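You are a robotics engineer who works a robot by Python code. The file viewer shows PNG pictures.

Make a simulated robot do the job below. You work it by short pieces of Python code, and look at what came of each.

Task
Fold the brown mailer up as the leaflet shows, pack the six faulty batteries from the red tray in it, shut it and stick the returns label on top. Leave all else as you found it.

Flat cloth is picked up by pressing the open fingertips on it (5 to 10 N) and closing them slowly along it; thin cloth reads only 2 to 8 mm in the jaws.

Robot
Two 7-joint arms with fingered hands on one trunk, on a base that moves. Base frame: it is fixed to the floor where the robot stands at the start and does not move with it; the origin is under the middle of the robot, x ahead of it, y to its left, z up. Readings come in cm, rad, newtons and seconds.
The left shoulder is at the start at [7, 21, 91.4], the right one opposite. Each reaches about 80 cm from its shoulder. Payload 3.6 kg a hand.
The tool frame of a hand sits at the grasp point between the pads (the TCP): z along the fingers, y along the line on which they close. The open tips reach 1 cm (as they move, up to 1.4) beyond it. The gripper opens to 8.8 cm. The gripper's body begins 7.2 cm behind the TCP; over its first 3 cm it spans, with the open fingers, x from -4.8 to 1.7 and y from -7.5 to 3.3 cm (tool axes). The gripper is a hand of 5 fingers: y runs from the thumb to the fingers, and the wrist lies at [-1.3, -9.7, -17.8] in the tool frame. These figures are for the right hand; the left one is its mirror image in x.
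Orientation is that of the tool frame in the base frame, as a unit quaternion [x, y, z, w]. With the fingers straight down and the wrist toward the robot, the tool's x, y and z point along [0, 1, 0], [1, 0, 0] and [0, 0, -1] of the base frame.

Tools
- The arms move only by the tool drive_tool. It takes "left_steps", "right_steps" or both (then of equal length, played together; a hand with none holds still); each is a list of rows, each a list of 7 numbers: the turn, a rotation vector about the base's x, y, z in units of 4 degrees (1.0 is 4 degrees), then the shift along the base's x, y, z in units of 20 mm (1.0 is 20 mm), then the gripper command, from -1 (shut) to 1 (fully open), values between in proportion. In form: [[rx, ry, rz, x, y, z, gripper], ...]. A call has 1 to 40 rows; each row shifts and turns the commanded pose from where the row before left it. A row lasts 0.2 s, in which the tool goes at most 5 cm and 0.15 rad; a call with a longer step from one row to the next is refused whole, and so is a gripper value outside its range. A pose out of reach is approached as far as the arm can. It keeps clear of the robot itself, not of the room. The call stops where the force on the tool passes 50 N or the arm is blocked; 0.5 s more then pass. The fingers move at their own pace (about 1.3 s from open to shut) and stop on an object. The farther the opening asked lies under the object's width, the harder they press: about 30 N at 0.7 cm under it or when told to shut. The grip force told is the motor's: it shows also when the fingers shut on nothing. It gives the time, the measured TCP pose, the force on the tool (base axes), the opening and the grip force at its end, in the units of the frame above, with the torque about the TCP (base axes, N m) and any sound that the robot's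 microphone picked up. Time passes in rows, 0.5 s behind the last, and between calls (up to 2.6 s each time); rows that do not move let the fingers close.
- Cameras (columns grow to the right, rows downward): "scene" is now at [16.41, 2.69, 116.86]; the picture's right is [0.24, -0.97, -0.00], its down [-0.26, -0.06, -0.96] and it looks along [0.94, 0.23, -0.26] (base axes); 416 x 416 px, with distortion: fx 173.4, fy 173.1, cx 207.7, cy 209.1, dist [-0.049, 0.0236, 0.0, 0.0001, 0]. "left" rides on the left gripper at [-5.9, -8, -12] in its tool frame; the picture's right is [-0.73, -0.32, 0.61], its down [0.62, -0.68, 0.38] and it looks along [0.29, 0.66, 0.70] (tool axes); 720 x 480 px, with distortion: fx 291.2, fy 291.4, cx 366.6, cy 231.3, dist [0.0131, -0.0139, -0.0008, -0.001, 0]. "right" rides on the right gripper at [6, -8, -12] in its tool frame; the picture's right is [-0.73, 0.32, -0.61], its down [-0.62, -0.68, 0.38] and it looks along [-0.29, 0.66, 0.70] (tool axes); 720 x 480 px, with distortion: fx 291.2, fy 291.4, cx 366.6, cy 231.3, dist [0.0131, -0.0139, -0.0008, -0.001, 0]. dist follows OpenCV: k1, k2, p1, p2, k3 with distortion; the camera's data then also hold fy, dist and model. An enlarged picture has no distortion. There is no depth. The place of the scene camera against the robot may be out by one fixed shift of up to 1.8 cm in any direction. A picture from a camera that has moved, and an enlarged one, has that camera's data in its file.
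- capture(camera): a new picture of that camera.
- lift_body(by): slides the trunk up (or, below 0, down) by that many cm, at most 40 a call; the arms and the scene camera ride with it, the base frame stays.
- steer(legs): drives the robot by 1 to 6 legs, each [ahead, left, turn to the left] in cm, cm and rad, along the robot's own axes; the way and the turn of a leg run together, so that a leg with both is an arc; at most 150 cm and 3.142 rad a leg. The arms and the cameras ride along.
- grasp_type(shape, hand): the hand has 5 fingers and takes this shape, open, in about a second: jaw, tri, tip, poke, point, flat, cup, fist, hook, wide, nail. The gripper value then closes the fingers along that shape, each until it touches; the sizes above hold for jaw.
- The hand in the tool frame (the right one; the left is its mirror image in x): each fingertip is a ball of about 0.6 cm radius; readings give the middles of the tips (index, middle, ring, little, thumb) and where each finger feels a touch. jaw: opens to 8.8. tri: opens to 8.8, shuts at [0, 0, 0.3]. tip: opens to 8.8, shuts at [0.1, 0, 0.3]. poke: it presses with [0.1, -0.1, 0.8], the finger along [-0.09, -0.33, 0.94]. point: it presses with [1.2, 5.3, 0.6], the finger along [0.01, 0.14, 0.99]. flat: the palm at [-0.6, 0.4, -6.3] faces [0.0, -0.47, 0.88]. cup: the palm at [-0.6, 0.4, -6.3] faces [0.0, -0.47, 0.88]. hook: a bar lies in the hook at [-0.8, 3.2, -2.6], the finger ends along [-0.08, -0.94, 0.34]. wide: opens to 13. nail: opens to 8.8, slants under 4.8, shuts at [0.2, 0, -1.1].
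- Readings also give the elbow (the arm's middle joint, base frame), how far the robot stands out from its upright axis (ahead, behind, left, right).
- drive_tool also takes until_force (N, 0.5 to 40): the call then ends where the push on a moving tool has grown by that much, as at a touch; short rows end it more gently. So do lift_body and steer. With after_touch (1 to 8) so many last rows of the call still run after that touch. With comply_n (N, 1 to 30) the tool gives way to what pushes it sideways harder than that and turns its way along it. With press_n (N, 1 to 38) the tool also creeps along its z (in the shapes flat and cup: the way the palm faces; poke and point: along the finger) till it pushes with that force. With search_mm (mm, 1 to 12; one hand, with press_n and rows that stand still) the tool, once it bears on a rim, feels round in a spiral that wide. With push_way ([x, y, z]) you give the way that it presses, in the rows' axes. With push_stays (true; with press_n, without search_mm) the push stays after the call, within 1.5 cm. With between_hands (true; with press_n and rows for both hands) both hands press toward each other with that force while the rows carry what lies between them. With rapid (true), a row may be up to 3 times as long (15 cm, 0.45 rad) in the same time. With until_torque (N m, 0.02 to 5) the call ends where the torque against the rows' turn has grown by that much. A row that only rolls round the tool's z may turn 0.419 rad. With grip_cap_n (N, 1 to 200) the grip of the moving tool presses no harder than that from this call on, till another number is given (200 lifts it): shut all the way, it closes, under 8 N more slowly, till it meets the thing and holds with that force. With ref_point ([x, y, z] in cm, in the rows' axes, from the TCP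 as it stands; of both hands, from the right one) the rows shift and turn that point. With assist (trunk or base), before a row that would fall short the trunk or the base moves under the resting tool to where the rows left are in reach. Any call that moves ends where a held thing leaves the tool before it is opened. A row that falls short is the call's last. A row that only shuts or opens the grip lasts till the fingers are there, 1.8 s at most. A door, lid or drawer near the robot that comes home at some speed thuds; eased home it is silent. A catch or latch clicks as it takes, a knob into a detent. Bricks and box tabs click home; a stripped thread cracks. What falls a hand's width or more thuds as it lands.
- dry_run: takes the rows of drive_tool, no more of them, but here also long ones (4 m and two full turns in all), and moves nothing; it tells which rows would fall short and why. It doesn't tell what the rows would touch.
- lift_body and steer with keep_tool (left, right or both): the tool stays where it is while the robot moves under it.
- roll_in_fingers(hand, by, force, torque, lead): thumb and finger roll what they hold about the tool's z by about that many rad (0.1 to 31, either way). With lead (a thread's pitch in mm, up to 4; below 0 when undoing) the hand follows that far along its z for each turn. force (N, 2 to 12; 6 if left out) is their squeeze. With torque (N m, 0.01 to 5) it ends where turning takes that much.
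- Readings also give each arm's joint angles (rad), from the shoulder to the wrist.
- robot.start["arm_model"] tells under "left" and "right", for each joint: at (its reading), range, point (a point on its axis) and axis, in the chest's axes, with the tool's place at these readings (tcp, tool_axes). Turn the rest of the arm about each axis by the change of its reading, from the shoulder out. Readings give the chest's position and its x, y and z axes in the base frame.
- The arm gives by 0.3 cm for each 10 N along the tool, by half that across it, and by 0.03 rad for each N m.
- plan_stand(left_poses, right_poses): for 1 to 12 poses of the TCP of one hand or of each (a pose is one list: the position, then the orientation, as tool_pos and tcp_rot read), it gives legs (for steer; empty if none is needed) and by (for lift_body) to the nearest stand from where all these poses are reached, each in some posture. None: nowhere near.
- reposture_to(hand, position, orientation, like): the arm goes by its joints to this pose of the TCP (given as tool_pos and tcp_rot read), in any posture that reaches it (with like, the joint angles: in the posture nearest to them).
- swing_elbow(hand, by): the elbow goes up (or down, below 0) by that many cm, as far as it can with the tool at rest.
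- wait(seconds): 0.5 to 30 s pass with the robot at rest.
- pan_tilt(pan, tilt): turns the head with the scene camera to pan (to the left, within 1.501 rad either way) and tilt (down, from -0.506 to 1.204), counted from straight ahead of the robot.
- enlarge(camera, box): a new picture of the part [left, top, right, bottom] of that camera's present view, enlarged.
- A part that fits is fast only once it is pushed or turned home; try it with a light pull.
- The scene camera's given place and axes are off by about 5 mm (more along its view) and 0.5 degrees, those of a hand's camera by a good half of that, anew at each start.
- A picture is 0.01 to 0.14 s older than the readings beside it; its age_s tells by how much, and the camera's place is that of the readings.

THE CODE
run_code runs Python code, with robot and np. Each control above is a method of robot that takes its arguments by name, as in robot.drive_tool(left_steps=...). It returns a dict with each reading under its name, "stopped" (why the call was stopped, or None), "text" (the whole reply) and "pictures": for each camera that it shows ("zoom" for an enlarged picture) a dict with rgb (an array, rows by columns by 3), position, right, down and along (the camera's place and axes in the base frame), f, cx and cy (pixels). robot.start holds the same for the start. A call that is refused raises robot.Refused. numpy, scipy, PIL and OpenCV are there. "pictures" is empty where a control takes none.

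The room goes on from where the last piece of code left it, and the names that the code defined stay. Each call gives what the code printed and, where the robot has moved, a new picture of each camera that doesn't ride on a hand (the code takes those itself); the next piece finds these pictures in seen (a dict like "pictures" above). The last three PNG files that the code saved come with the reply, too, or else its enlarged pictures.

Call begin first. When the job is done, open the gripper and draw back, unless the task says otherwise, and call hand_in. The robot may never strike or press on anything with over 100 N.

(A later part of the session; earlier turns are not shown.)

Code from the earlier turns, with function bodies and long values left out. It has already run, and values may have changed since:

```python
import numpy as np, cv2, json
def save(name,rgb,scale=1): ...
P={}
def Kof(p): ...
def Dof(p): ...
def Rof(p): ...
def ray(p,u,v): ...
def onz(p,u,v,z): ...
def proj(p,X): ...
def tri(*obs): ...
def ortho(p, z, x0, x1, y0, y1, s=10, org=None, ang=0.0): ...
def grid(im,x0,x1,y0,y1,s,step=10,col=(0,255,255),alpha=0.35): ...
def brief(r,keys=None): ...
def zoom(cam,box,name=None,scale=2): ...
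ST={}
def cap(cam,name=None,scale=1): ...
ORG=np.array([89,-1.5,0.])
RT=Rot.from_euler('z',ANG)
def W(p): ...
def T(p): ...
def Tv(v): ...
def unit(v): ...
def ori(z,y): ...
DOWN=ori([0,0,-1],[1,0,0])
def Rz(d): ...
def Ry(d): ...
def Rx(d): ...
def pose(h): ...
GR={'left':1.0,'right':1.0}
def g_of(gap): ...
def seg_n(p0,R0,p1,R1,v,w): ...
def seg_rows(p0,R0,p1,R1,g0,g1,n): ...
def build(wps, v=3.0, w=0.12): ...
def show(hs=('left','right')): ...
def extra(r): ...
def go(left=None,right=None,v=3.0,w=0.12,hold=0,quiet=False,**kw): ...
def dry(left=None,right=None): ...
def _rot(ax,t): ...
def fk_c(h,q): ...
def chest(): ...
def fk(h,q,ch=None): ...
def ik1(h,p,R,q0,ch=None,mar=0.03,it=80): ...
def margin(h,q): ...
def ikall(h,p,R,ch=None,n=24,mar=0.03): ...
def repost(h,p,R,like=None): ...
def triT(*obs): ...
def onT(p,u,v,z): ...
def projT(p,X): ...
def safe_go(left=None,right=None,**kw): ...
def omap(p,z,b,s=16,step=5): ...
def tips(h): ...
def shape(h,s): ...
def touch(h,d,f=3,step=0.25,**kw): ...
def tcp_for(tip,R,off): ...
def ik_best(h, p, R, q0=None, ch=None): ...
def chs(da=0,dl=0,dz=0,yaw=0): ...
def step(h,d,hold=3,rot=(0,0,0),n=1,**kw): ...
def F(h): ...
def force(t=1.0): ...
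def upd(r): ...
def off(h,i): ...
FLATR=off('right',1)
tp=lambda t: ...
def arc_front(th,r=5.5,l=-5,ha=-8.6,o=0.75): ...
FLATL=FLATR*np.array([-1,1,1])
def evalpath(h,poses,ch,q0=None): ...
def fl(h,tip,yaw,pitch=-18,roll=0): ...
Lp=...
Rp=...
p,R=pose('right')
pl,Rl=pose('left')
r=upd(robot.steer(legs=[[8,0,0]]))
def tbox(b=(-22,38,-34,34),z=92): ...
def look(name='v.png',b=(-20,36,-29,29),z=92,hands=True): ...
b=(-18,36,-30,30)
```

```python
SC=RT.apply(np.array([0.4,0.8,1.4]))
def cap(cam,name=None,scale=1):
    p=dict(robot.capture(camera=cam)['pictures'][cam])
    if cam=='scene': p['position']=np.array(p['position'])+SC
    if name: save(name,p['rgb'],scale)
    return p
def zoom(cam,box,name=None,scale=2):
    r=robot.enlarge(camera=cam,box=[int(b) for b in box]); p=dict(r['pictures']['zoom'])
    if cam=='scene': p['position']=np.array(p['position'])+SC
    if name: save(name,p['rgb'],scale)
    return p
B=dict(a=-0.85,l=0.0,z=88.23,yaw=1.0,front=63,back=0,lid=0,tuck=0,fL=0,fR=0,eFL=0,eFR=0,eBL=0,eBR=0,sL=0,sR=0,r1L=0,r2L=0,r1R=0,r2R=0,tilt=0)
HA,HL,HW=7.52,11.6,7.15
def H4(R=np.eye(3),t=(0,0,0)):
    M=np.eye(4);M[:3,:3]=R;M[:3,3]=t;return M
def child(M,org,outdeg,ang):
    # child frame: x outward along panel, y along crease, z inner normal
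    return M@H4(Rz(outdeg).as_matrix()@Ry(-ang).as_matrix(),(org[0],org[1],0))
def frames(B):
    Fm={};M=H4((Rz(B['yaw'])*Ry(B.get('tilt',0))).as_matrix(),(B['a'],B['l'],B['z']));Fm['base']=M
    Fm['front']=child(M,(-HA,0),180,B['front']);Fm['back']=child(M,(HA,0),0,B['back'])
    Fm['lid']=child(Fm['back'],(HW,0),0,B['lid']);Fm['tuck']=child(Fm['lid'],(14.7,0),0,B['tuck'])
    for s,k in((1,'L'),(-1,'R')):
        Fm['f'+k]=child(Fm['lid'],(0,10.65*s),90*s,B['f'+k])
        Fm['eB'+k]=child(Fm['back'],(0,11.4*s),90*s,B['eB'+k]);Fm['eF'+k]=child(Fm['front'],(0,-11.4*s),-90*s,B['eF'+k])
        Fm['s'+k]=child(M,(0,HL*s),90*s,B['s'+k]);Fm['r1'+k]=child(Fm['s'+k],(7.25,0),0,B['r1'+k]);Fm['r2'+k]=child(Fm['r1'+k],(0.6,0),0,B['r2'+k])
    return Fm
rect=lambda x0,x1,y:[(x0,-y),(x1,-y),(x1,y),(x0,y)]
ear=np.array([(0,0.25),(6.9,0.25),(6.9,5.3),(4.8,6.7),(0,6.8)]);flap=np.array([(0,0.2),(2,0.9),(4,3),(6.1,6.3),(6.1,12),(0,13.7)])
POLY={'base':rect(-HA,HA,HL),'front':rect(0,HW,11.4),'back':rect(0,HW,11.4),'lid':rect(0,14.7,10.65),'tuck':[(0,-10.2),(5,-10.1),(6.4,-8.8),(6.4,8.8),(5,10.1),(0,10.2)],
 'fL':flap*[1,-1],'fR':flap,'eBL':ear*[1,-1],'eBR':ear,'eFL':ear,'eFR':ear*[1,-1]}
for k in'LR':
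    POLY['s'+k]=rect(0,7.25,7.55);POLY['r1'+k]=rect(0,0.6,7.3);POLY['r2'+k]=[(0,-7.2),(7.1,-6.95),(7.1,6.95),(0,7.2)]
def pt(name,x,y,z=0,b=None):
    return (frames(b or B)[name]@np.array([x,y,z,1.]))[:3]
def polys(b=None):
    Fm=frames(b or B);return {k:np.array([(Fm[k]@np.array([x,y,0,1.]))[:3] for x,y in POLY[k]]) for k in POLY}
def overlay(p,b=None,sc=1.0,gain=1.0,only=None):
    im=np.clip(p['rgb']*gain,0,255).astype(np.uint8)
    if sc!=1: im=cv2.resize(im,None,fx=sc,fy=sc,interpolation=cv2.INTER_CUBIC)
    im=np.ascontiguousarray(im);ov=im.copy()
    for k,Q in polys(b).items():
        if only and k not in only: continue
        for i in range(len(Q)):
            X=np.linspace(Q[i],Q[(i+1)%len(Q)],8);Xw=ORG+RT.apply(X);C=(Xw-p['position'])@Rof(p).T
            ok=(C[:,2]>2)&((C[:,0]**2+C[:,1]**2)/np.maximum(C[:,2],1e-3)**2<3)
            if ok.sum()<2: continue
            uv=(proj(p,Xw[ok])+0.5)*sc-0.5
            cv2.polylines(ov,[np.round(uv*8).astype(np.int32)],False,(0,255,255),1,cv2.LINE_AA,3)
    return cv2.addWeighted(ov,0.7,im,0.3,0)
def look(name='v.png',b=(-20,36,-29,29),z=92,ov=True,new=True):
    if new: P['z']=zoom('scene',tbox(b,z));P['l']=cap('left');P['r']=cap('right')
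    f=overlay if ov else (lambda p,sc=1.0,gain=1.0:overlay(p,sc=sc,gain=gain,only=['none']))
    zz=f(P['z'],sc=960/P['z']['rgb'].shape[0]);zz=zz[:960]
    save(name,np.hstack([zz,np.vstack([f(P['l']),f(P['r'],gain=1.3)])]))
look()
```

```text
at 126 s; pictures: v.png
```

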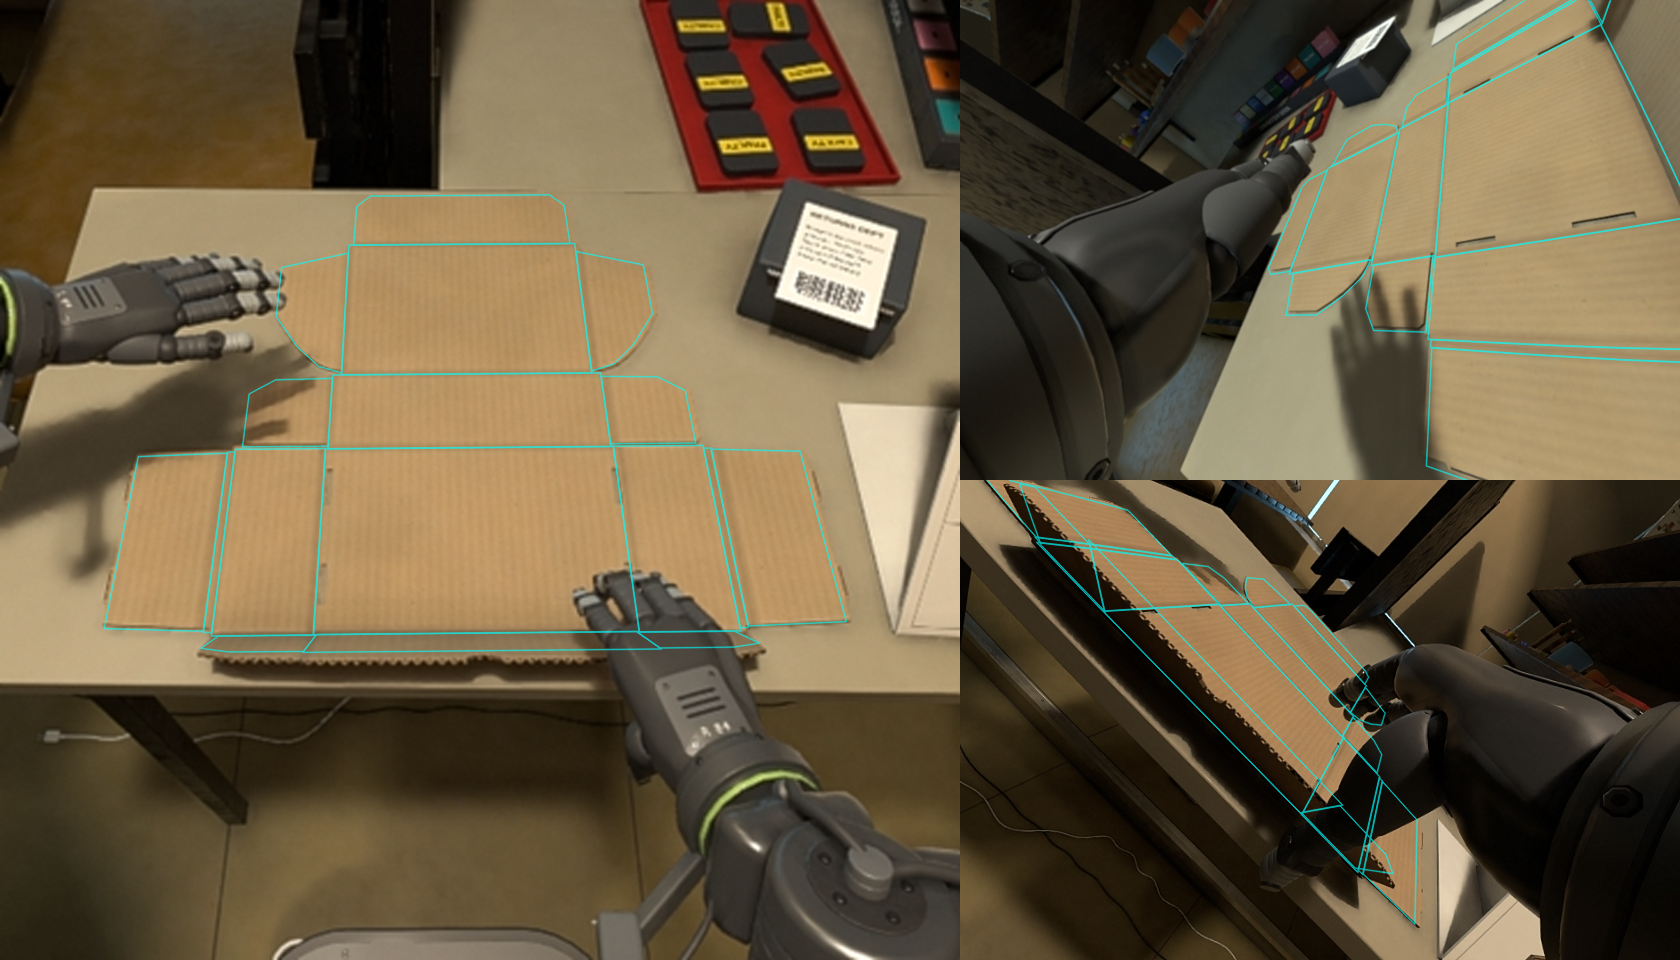

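```python
B['front']=56
def grip(h,g,n=1,**kw):
    GR[h]=g;r=upd(robot.drive_tool(**{h+'_steps':[[0,0,0,0,0,0,g]]*n},**kw));extra(r);show([h]);return r
FLATL=off('left',1);print(FLATL)
Rp=Rz(1)*Ry(-32)*DOWN
pg=pt('front',4.8,3.5);pa=pt('front',10.5,3.5);print(pg,pa)
safe_go(left=fl('left',[19,22,95],-55),right=(pa+[0,0,1],Rp,g_of(4)))
safe_go(right=[(pa,Rp),(pg,Rp)],v=1.5)
grip('right',-1,n=3,grip_cap_n=12)
look()
```

```text
[ 0.94  8.89 -1.56]
[-10.99  -3.68  92.21] [-14.18  -3.73  96.93]
  >> left joints allow a turn about the tool's z of: [0.524, -3.316] | right joints allow a turn about the tool's z of: [0.873, -4.538]
left: p[13.65 27.93 90.69] z[ 0.18 -0.25 -0.95] y[ 0.55 -0.78  0.31] F[ 0.8  -0.46 -0.9 ] gap 0.0 gf 0.0 elbow[-18.11  43.16 121.23]
right: p[-14.28  -3.6   98.01] z[ 0.53  0.01 -0.85] y[0.85 0.02 0.53] F[-0.23  0.34 -0.6 ] gap 3.95 gf 0.0 elbow[-38.2  -33.7  107.33]
  >> right joints allow a turn about the tool's z of: [1.047, -4.538]
right: p[-11.06  -3.73  92.21] z[ 0.53  0.01 -0.85] y[0.85 0.02 0.53] F[-0.29  0.53  0.  ] gap 3.97 gf 0.0 elbow[-40.31 -32.   106.19]
  >> right joints allow a turn about the tool's z of: [1.047, -4.538] | right_touch: [[0.36, 0.01, 0.27], [-0.88, -0.03, 0.44], [-2.29, -0.19, 0.16], [-3.64, -0.35, -1.0], [0.01, -0.4, 0.22]]
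right: p[-11.05  -3.76  92.21] z[ 0.53  0.   -0.85] y[0.85 0.02 0.53] F[0.69 0.46 0.1 ] gap 0.03 gf 11.9 elbow[-40.68 -31.7  106.39]
at 132 s; pictures: scene, v.png
```

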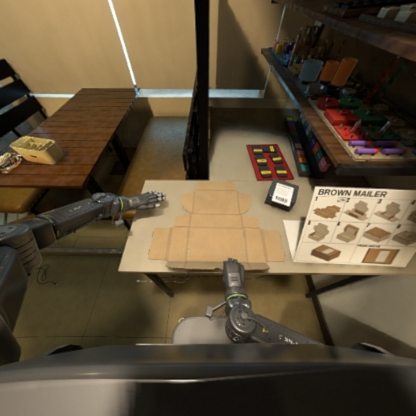

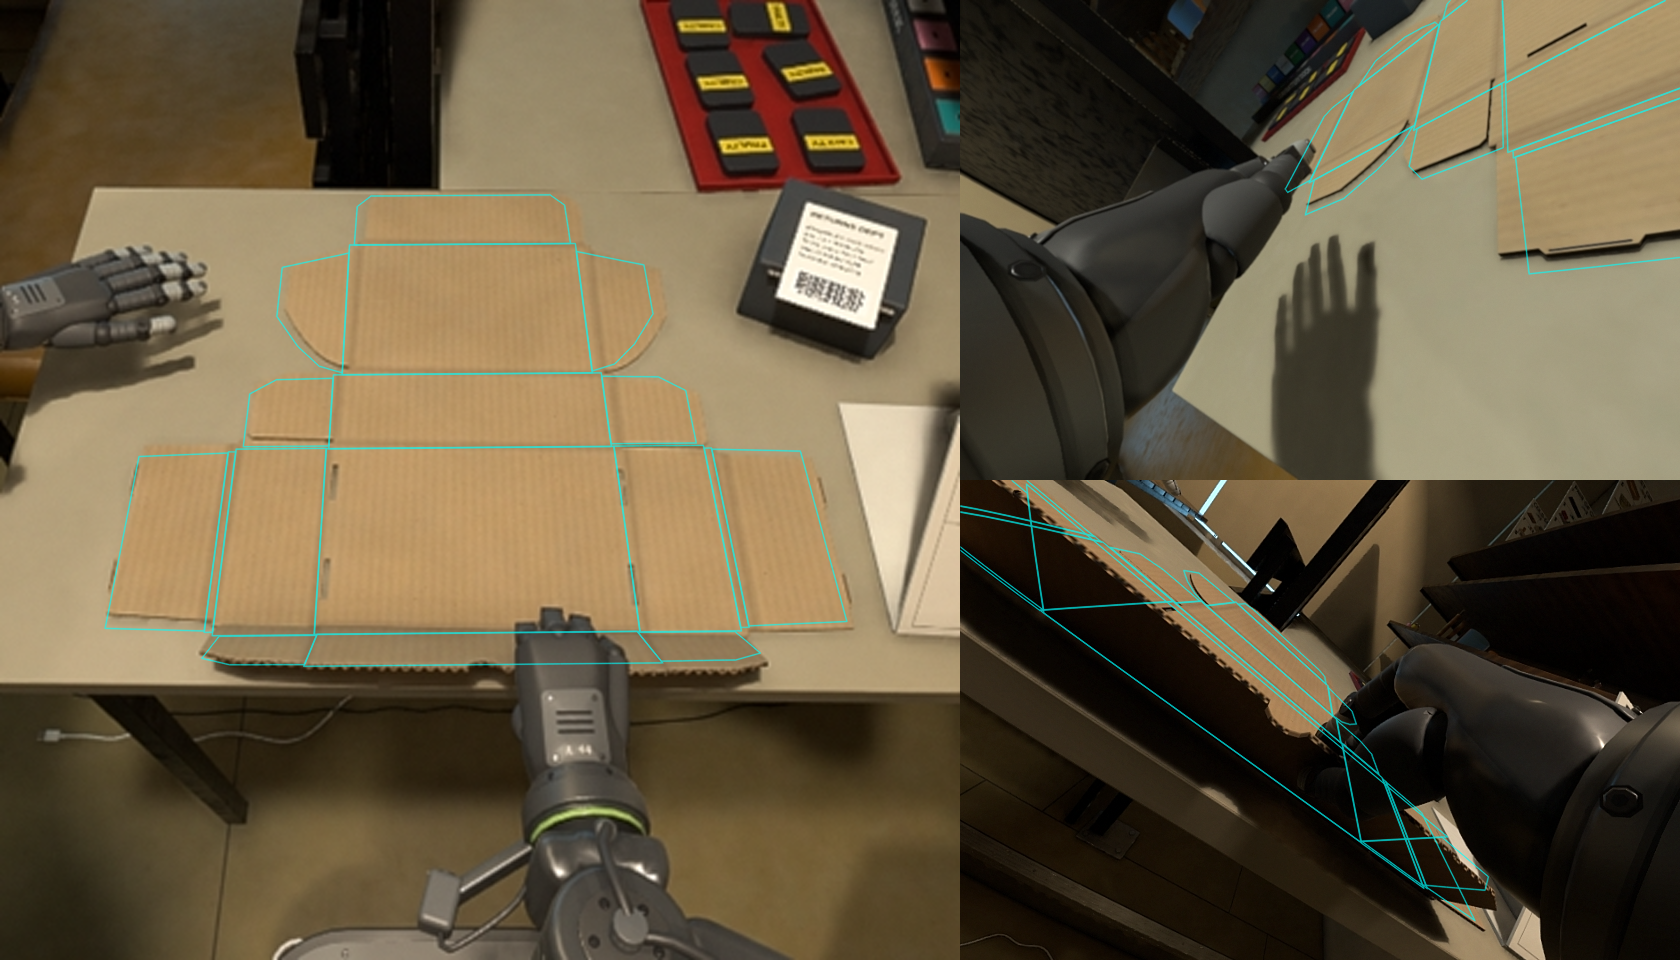

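```python
p,R=pose('right')
safe_go(right=(p+[0,0,6],R),v=0.8,hold=3)
print(F('right'))
look(ov=False)
```

```text
>> right joints allow a turn about the tool's z of: [0.873, -4.712] | right_touch: [[0.5, 0.13, 0.24], [-0.93, -0.06, 0.37], [-2.39, -0.2, -0.01], -, [-0.08, -0.28, 0.16]]
right: p[-10.86  -3.87  98.3 ] z[ 0.53  0.01 -0.85] y[0.85 0.02 0.53] F[ 0.17 -0.47 -0.3 ] gap 0.04 gf 11.9 elbow[-42.03 -31.67 106.66]
[-0.04  0.05 -0.72]
at 135 s; pictures: scene, v.png
```

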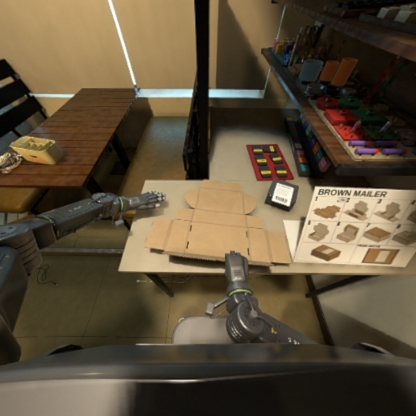

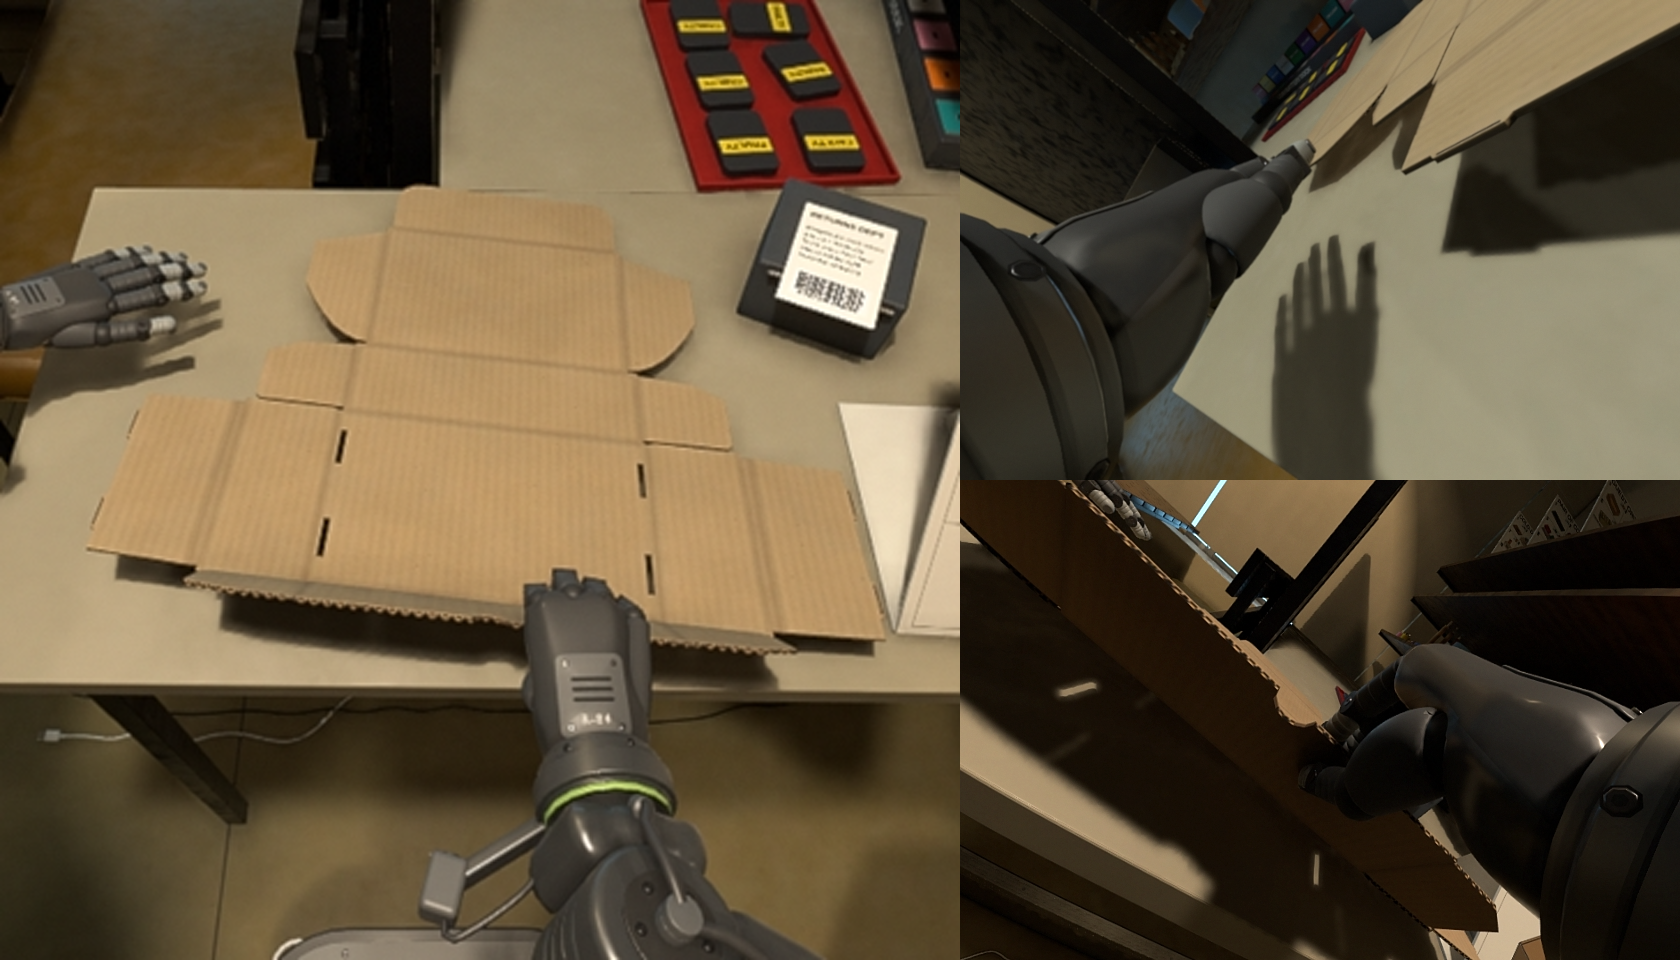

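```python
def zs(u,v): k=P['z']['rgb'].shape[0]/960;return (P['z'],(u+.5)*k-.5,(v+.5)*k-.5)
def ls(u,v): return (P['l'],u-960,v)
def rs(u,v): return (P['r'],u-960,v-480)
print(triT(zs(310,241),ls(1312,163)),triT(zs(256,396),ls(1396,118)),triT(zs(141,396),ls(1402,171)))
P['lz']=zoom('left',[320,40,520,200],'lz.png',1.5)
print(tips('left'))
```

```text
(array([24.17, 13.63, 91.76]), [1.15, 1.15]) (array([10.19, 17.37, 92.01]), [1.01, 1.01]) (array([ 7.78, 25.4 , 94.04]), [0.1, 0.1])
[[16.9  21.62 95.22]
 [19.03 21.89 94.92]
 [19.89 23.58 95.11]
 [20.34 26.32 95.51]
 [12.84 23.24 95.89]]
at 135 s; pictures: lz.png
```

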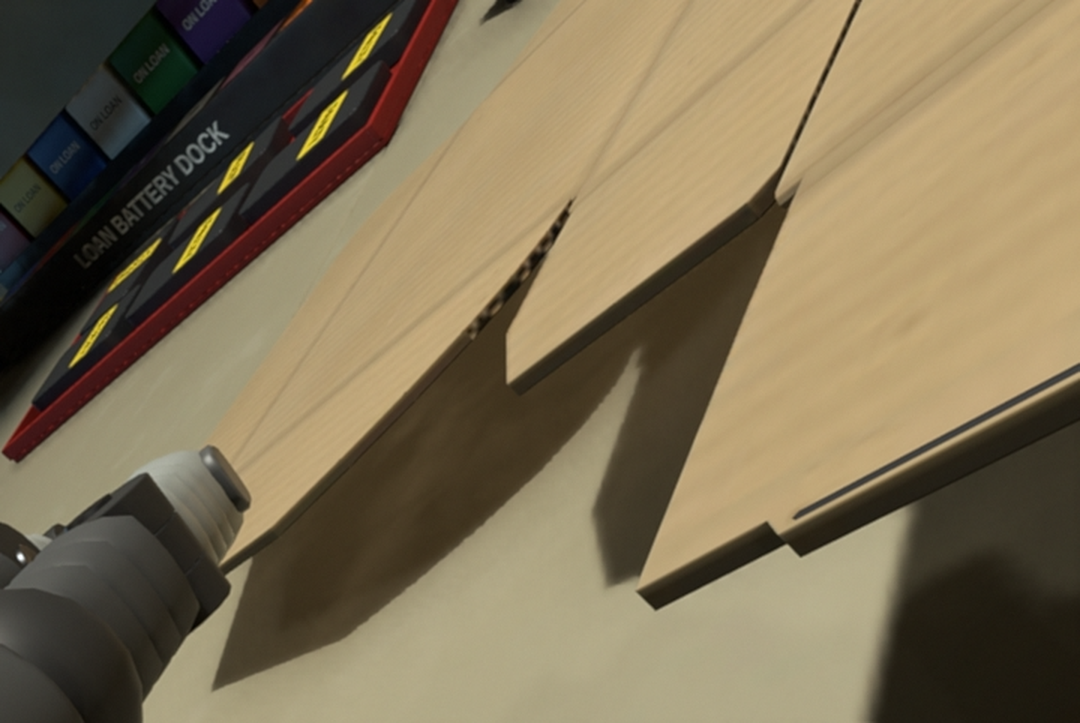

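```python
TIPS={'jaw':np.array([[0.5,4.9,0.2],[-0.9,5,0.3],[-2.3,5,0],[-3.6,4.8,-1.6],[0,-5,0.1]]),
 'shut':np.array([[0.5,0.6,0.3],[-0.9,0.6,0.3],[-2.3,0.6,0],[-3.6,0.8,-1],[0,-0.7,0.3]]),
 'flat':np.array([[0.9,7.79,-1.67],[-0.92,8.95,-1.62],[-2.66,8.24,-2.0],[-4.57,6.27,-3.11],[3.35,4.78,-4.05]]),
 'point':np.array([[1.24,5.69,-0.12],[-0.83,-0.71,-4.34],[-2.05,-0.74,-4.87],[-3.3,-0.97,-5.02],[1.5,2.72,-2.36]]),
 'poke':np.array([[0.23,0.39,0.46],[-0.82,-0.12,-3.85],[-2.13,-0.54,-4.27],[-3.32,-0.71,-4.61],[1.01,0.02,-3.22]])}
def jawtips(gap): t=gap/8.8;return TIPS['jaw']*t+TIPS['shut']*(1-t)
KN=np.array([[0.7,1.9,-7.3],[-0.9,2.1,-7.1],[-2.4,1.9,-7.3],[-3.8,1.5,-7.7]])
def hand_sph(h,tp):
    S=[];N=[]
    def cap_(a,b,r0,r1,n,name):
        for t in np.linspace(0,1,n): S.append([*(np.array(a)*(1-t)+np.array(b)*t),r0*(1-t)+r1*t]);N.append(name)
    for i in range(4):
        d=tp[i]-KN[i];L=np.linalg.norm(d);Lf=[8.6,8.8,8.6,7.6][i];bul=np.sqrt(max(0,Lf**2-L**2))/2*0.9
        nrm=unit([0,d[2],-d[1]]);mid=KN[i]+d*0.5+nrm*bul
        cap_(KN[i],mid,0.85,0.75,4,'f%d'%i);cap_(mid,tp[i],0.75,0.6,5,'f%d'%i)
        cap_([-1.3+(KN[i][0]+1.5)*0.7,-4,-11.5],KN[i],1.5,1.1,5,'palm')
    tb=np.array([0.6,-3.0,-8.6]);d=tp[4]-tb;L=np.linalg.norm(d);bul=np.sqrt(max(0,9.3**2-L**2))/2*0.9
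    mid=tb+d*0.5+unit([0,-d[2],d[1]])*bul
    cap_(tb,mid,1.6,1.1,4,'thumb');cap_(mid,tp[4],1.0,0.6,5,'thumb')
    cap_([-1.3,-5.5,-12.4],[-1.3,-9.7,-17.8],3.0,4.2,4,'wrist')
    cap_([6.2,-8.5,-12.5],[6.5,-9.2,-13.3],1.7,1.7,2,'cam');cap_([6.5,-9.2,-13.3],[1,-7,-14],0.7,0.7,5,'cam')
    S=np.array(S)
    if h=='left': S[:,0]*=-1
    return S,N
from matplotlib.path import Path as _P
```

```text
Traceback (most recent call last):
  File "code34", line 26, in <module>
    from matplotlib.path import Path as _P
ModuleNotFoundError: No module named 'matplotlib'
at 135 s; pictures: none, as the robot has not moved
```

```python
def poly_dist(X,M,poly):
    L=(X-M[:3,3])@M[:3,:3];Q=np.array(poly,float);d=np.full(len(X),1e9);sg=[]
    for i in range(len(Q)):
        a,b=Q[i],Q[(i+1)%len(Q)];e=b-a;t=np.clip((L[:,:2]-a)@e/(e@e),0,1)
        d=np.minimum(d,np.linalg.norm(L[:,:2]-a-t[:,None]*e,axis=1));sg.append(e[0]*(L[:,1]-a[1])-e[1]*(L[:,0]-a[0]))
    sg=np.array(sg);ins=(sg>=-1e-9).all(0)|(sg<=1e-9).all(0)
    return np.hypot(np.where(ins,0,d),L[:,2])
def box_dist(X,lo,hi): return np.linalg.norm(np.maximum(0,np.maximum(np.array(lo)-X,X-np.array(hi))),axis=1)
OBS={'table':([-12,-80,84.5],[35.5,36,88.15]),'desk':([35,-80,84.5],[120,2.5,88.15]),'partition':([35.5,2.5,60],[120,14,170]),'disp':([15.5,-38,88],[31,-24,96.5]),'shelf':([7,-80,115],[120,-37,170])}
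LEAFM=H4(np.stack([unit([15,0,26.5]),[0,1,0],np.cross(unit([15,0,26.5]),[0,1,0])],1),(-8.5,-52,88))
def world_sph(h,p,R,tp,q=None):
    S,N=hand_sph(h,tp);X=np.array(p)+R.apply(S[:,:3]);r=S[:,3]
    if q is not None:
        pts=fk(h,q)[2];t=np.linspace(0,1,7)[:,None];X=np.vstack([X,pts[5]*(1-t)+pts[3]*t]);r=np.r_[r,np.full(7,4.5)];N=N+['arm']*7
    return X,r,N
def clear(h,p,R,tp,b=None,thr=1.0,q=None,other=None):
    X,r,N=world_sph(h,p,R,tp,q);Fm=frames(b or B);out=[]
    D={k:poly_dist(X,Fm[k],POLY[k])-r-0.08 for k in POLY if k[:2]!='r1'}
    for k,(lo,hi) in OBS.items(): D[k]=box_dist(X,lo,hi)-r
    D['leaflet']=poly_dist(X,LEAFM,rect(0,31,21.5))-r
    if other is not None:
        X2,r2,_=world_sph(*other);D['other']=(np.linalg.norm(X[:,None]-X2[None],axis=2)-r2[None]).min(1)-r
    for k,d in D.items():
        for part in sorted(set(N)):
            m=min(d[i] for i in range(len(N)) if N[i]==part)
            if m<thr: out.append(f'{k}/{part}:{m:.1f}')
    return ' '.join(out)
def fl(h,tip,yaw,pitch=-18,roll=0):
    R=Rz(yaw)*Rx(roll)*Ry(pitch)*DOWN;return (tcp_for(tip,R,FLATR if h=='right' else FLATL),R)
for yaw,pitch,roll in[(-55,-18,0),(-62,-10,-12),(-62,-14,-12),(-66,-14,-15)]:
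    p,R=fl('left',[22,11.5,89.2],yaw,pitch,roll);X,r,N=world_sph('left',p,R,TIPS['flat'])
    tp_=TIPS['flat']*[-1,1,1]
    print(yaw,pitch,roll,'cam',X[N.index('cam')],'tipz',(p+R.apply(tp_))[:,2],[round(ik_best('left',p,R,ch=chs(dz=dz))[1],2) for dz in(0,-4,-8)])
print([round(ik_best('right',*pose('right'),ch=chs(dz=dz))[1],2) for dz in(0,-4,-8)],chest()[0])
```

```text
-55 -18 0 cam [ 4.73 23.72 94.23] tipz [88.96 89.28 89.42 89.86 90.3 ] [0.5, 0.81, 0.97]
-62 -10 -12 cam [ 8.33 25.78 98.27] tipz [89.5  89.27 89.16 89.49 91.79] [-0.1, -0.01, 0.55]
-62 -14 -12 cam [ 7.85 26.08 96.95] tipz [89.43 89.28 89.11 89.3  91.48] [-0.11, -0.01, 0.55]
-66 -14 -15 cam [ 9.28 27.2  97.24] tipz [89.52 89.28 89.02 89.1  91.68] [-0.19, -0.1, -0.02]
[0.25, 0.12, 0.01] [-44.22   2.01 134.27]
at 135 s; pictures: none, as the robot has not moved
```

```python
r=upd(robot.lift_body(by=-4,keep_tool='both'));extra(r);show()
A_=(-57,-13,-14)
for tip in([18.5,19,94],[19.5,18,89.4],[22,11.8,89.4]):
    p,R=fl('left',tip,*A_);X,r,N=world_sph('left',p,R,TIPS['flat']);print(X[N.index('cam')],ik_best('left',p,R)[1])
safe_go(left=[fl('left',[18.5,20,94],*A_),fl('left',[19.5,18.5,89.4],*A_)],v=1.5)
print(tips('left'))
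safe_go(left=fl('left',[22,11.8,89.4],*A_),v=0.5,until_force=4)
print(tips('left'))
look(ov=False)
```

```text
>> right_touch: [[0.51, 0.02, 0.23], [-0.92, -0.09, 0.28], [-2.24, -0.26, -0.02], -, [-0.02, -0.25, 0.24]]
left: p[13.65 27.83 90.82] z[ 0.18 -0.25 -0.95] y[ 0.55 -0.78  0.31] F[ 0.44  0.26 -0.1 ] gap 0.0 gf 0.1 elbow[-18.41  45.03 120.41]
right: p[-10.75  -3.84  98.21] z[ 0.53  0.01 -0.85] y[0.85 0.02 0.53] F[-0.55 -0.83 -1.4 ] gap 0.01 gf 11.6 elbow[-41.48 -31.3  102.04]
[  3.49  32.39 102.27] 0.6559350175165809
[ 4.49 31.39 97.67] 0.57177650163837
[ 6.99 25.19 97.67] 0.5177329121753831
  >> left joints allow a turn about the tool's z of: [0.175, -0.873] | right_touch: [[0.45, 0.08, 0.23], [-0.88, -0.08, 0.28], [-2.25, -0.16, 0.01], -, [-0.01, -0.29, 0.17]]
left: p[13.51 24.56 86.2 ] z[-0.08 -0.32 -0.94] y[ 0.58 -0.78  0.22] F[ 1.18 -0.33 -0.3 ] gap 0.0 gf 0.1 elbow[-14.17  38.19 116.9 ]
[[17.56 18.45 90.24]
 [19.54 18.58 89.4 ]
 [20.48 20.24 89.23]
 [21.12 22.97 89.29]
 [13.85 20.32 91.77]]
  >> left joints allow a turn about the tool's z of: [0.0, -0.873] | right_touch: [[0.44, 0.07, 0.25], [-0.98, -0.04, 0.29], [-2.19, -0.28, -0.02], -, [0.04, -0.28, 0.2]]
left: p[16.11 17.86 86.04] z[-0.08 -0.32 -0.94] y[ 0.58 -0.78  0.22] F[0.3  0.64 0.4 ] gap 0.0 gf 0.1 elbow[-12.17  32.96 116.29]
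[[20.16 11.75 90.08]
 [22.15 11.89 89.24]
 [23.09 13.54 89.07]
 [23.72 16.27 89.13]
 [16.46 13.62 91.61]]
at 141 s; pictures: scene, v.png
```

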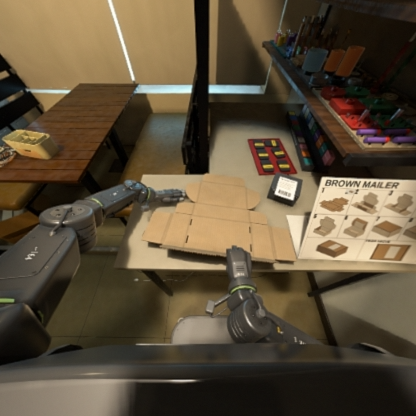

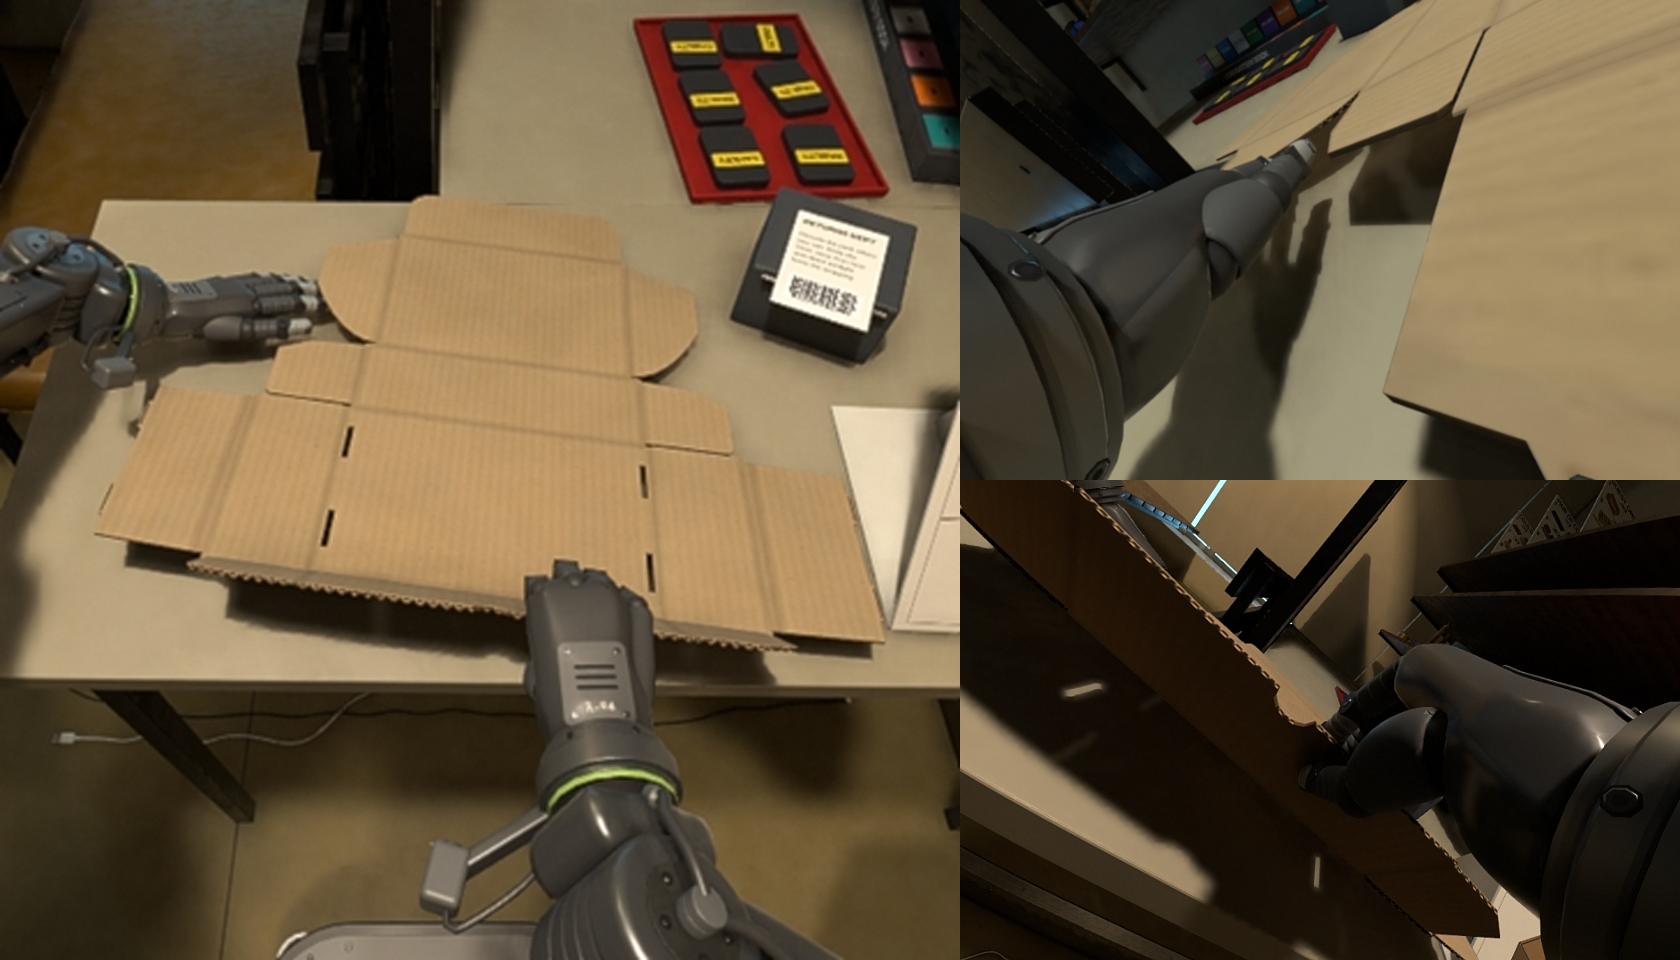

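```python
p,R=pose('right')
safe_go(right=[(p+[0,0,1.2],Ry(-5)*R),(p+[0,0.5,1.2],Rz(6)*Ry(-5)*R)],v=0.5,w=0.03,hold=3)
look(ov=False)
```

```text
>> right joints allow a turn about the tool's z of: [1.047, -0.873] | right_touch: [[0.66, 0.23, 0.31], [-0.84, -0.06, 0.39], [-2.2, -0.43, -0.14], -, [-0.01, -0.25, 0.26]]
right: p[-10.93  -3.35  99.31] z[ 0.6   0.07 -0.8 ] y[0.79 0.1  0.6 ] F[ 0.09  0.35 -0.9 ] gap 0.01 gf 12.1 elbow[-42.36 -32.45 102.93]
at 144 s; pictures: scene, v.png
```

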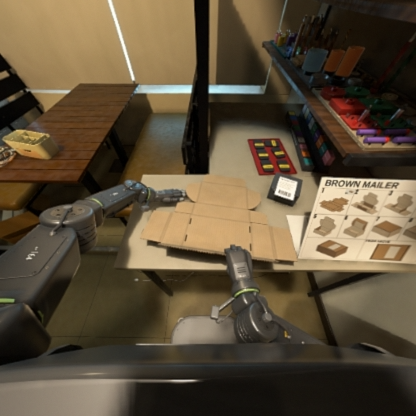

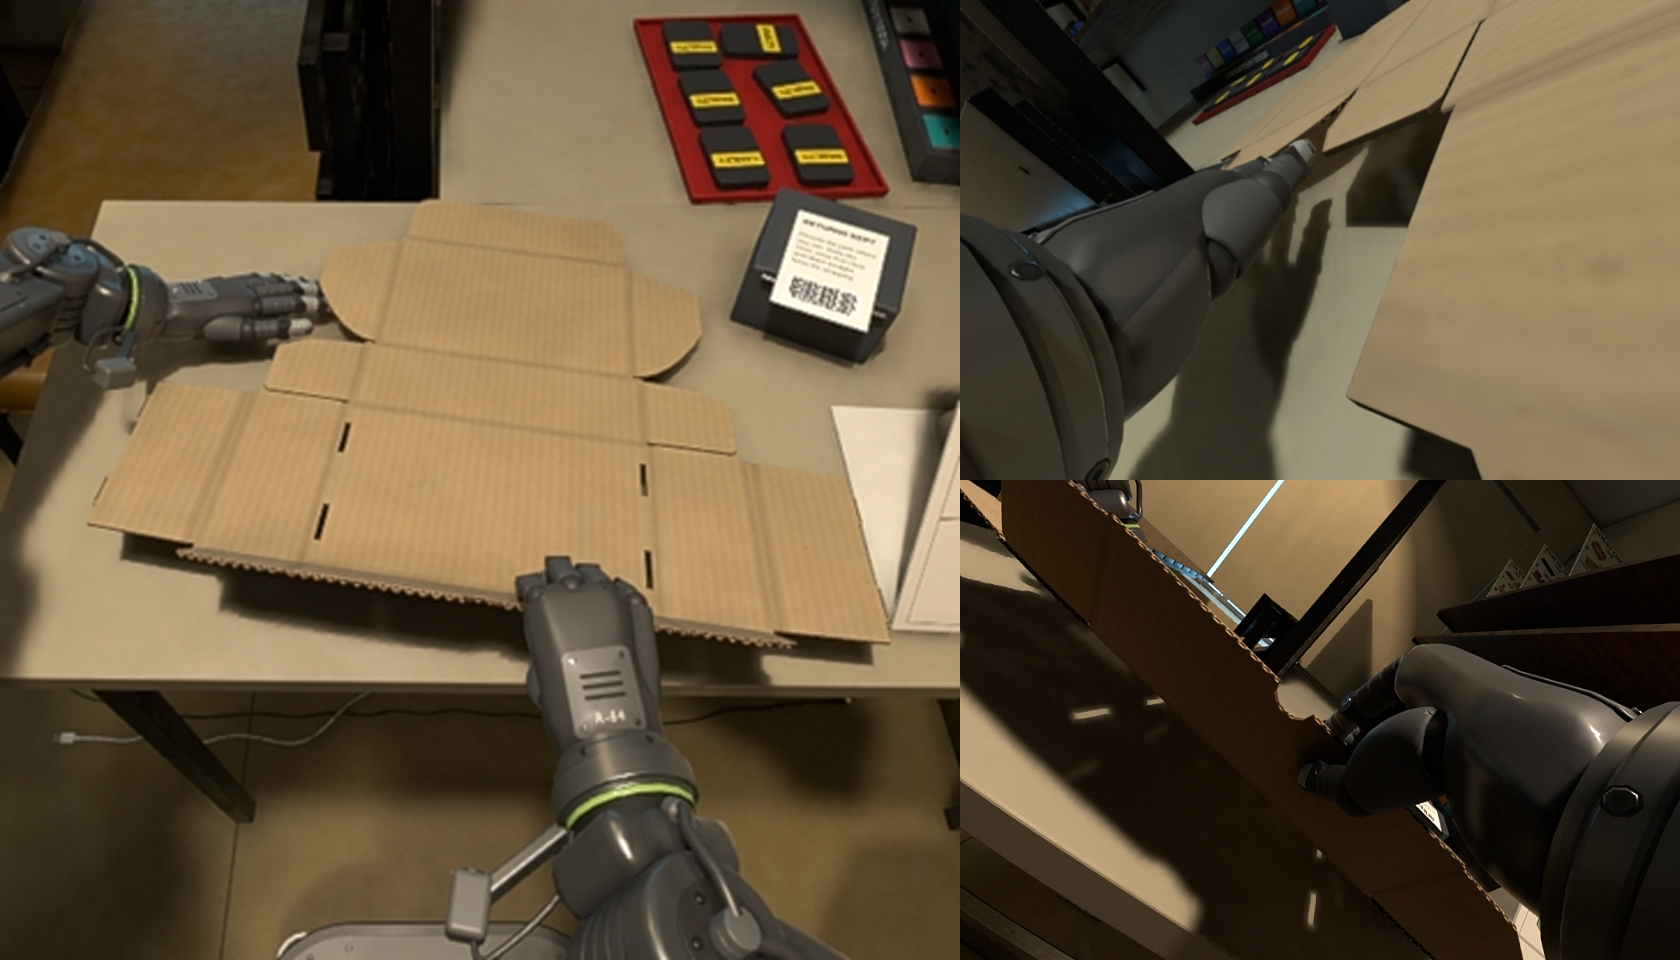

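```python
safe_go(left=fl('left',[22,10,89.4],*A_),v=0.5,until_force=4)
look('v1.png',ov=False)
safe_go(right=([-11,-2.7,93.0],Rz(2)*Ry(-32)*DOWN),v=0.6,w=0.03,hold=3)
print(F('right'),F('left'),ST.get('left_touch'))
look('v2.png',ov=False)
```

```text
>> left joints allow a turn about the tool's z of: [0.0, -0.873] | right_touch: [[0.51, 0.33, 0.25], [-0.78, -0.03, 0.26], -, -, [0.07, -0.23, 0.3]]
left: p[16.03 16.03 86.21] z[-0.07 -0.31 -0.95] y[ 0.57 -0.79  0.22] F[-0.37 -0.77  0.3 ] gap 0.0 gf 0.1 elbow[-11.79  33.22 116.42]
  >> right joints allow a turn about the tool's z of: [0.873, -4.538] | left_touch: [-, -, -, -, [-3.46, 2.87, -5.24]] | right_touch: [[0.5, 0.11, 0.25], [-0.81, -0.11, 0.45], [-2.28, -0.4, -0.18], -, [0.01, -0.25, 0.18]]
right: p[-10.98  -2.68  93.22] z[ 0.53  0.01 -0.85] y[0.85 0.03 0.53] F[-1.07 -0.27  1.1 ] gap 0.01 gf 12.0 elbow[-43.44 -29.78 102.11]
[-1.74 -0.86  0.67] [ 1.21  0.66 -0.67] [None, None, None, None, [-3.46, 2.87, -5.24]]
at 148 s; pictures: scene, v1.png, v2.png
```

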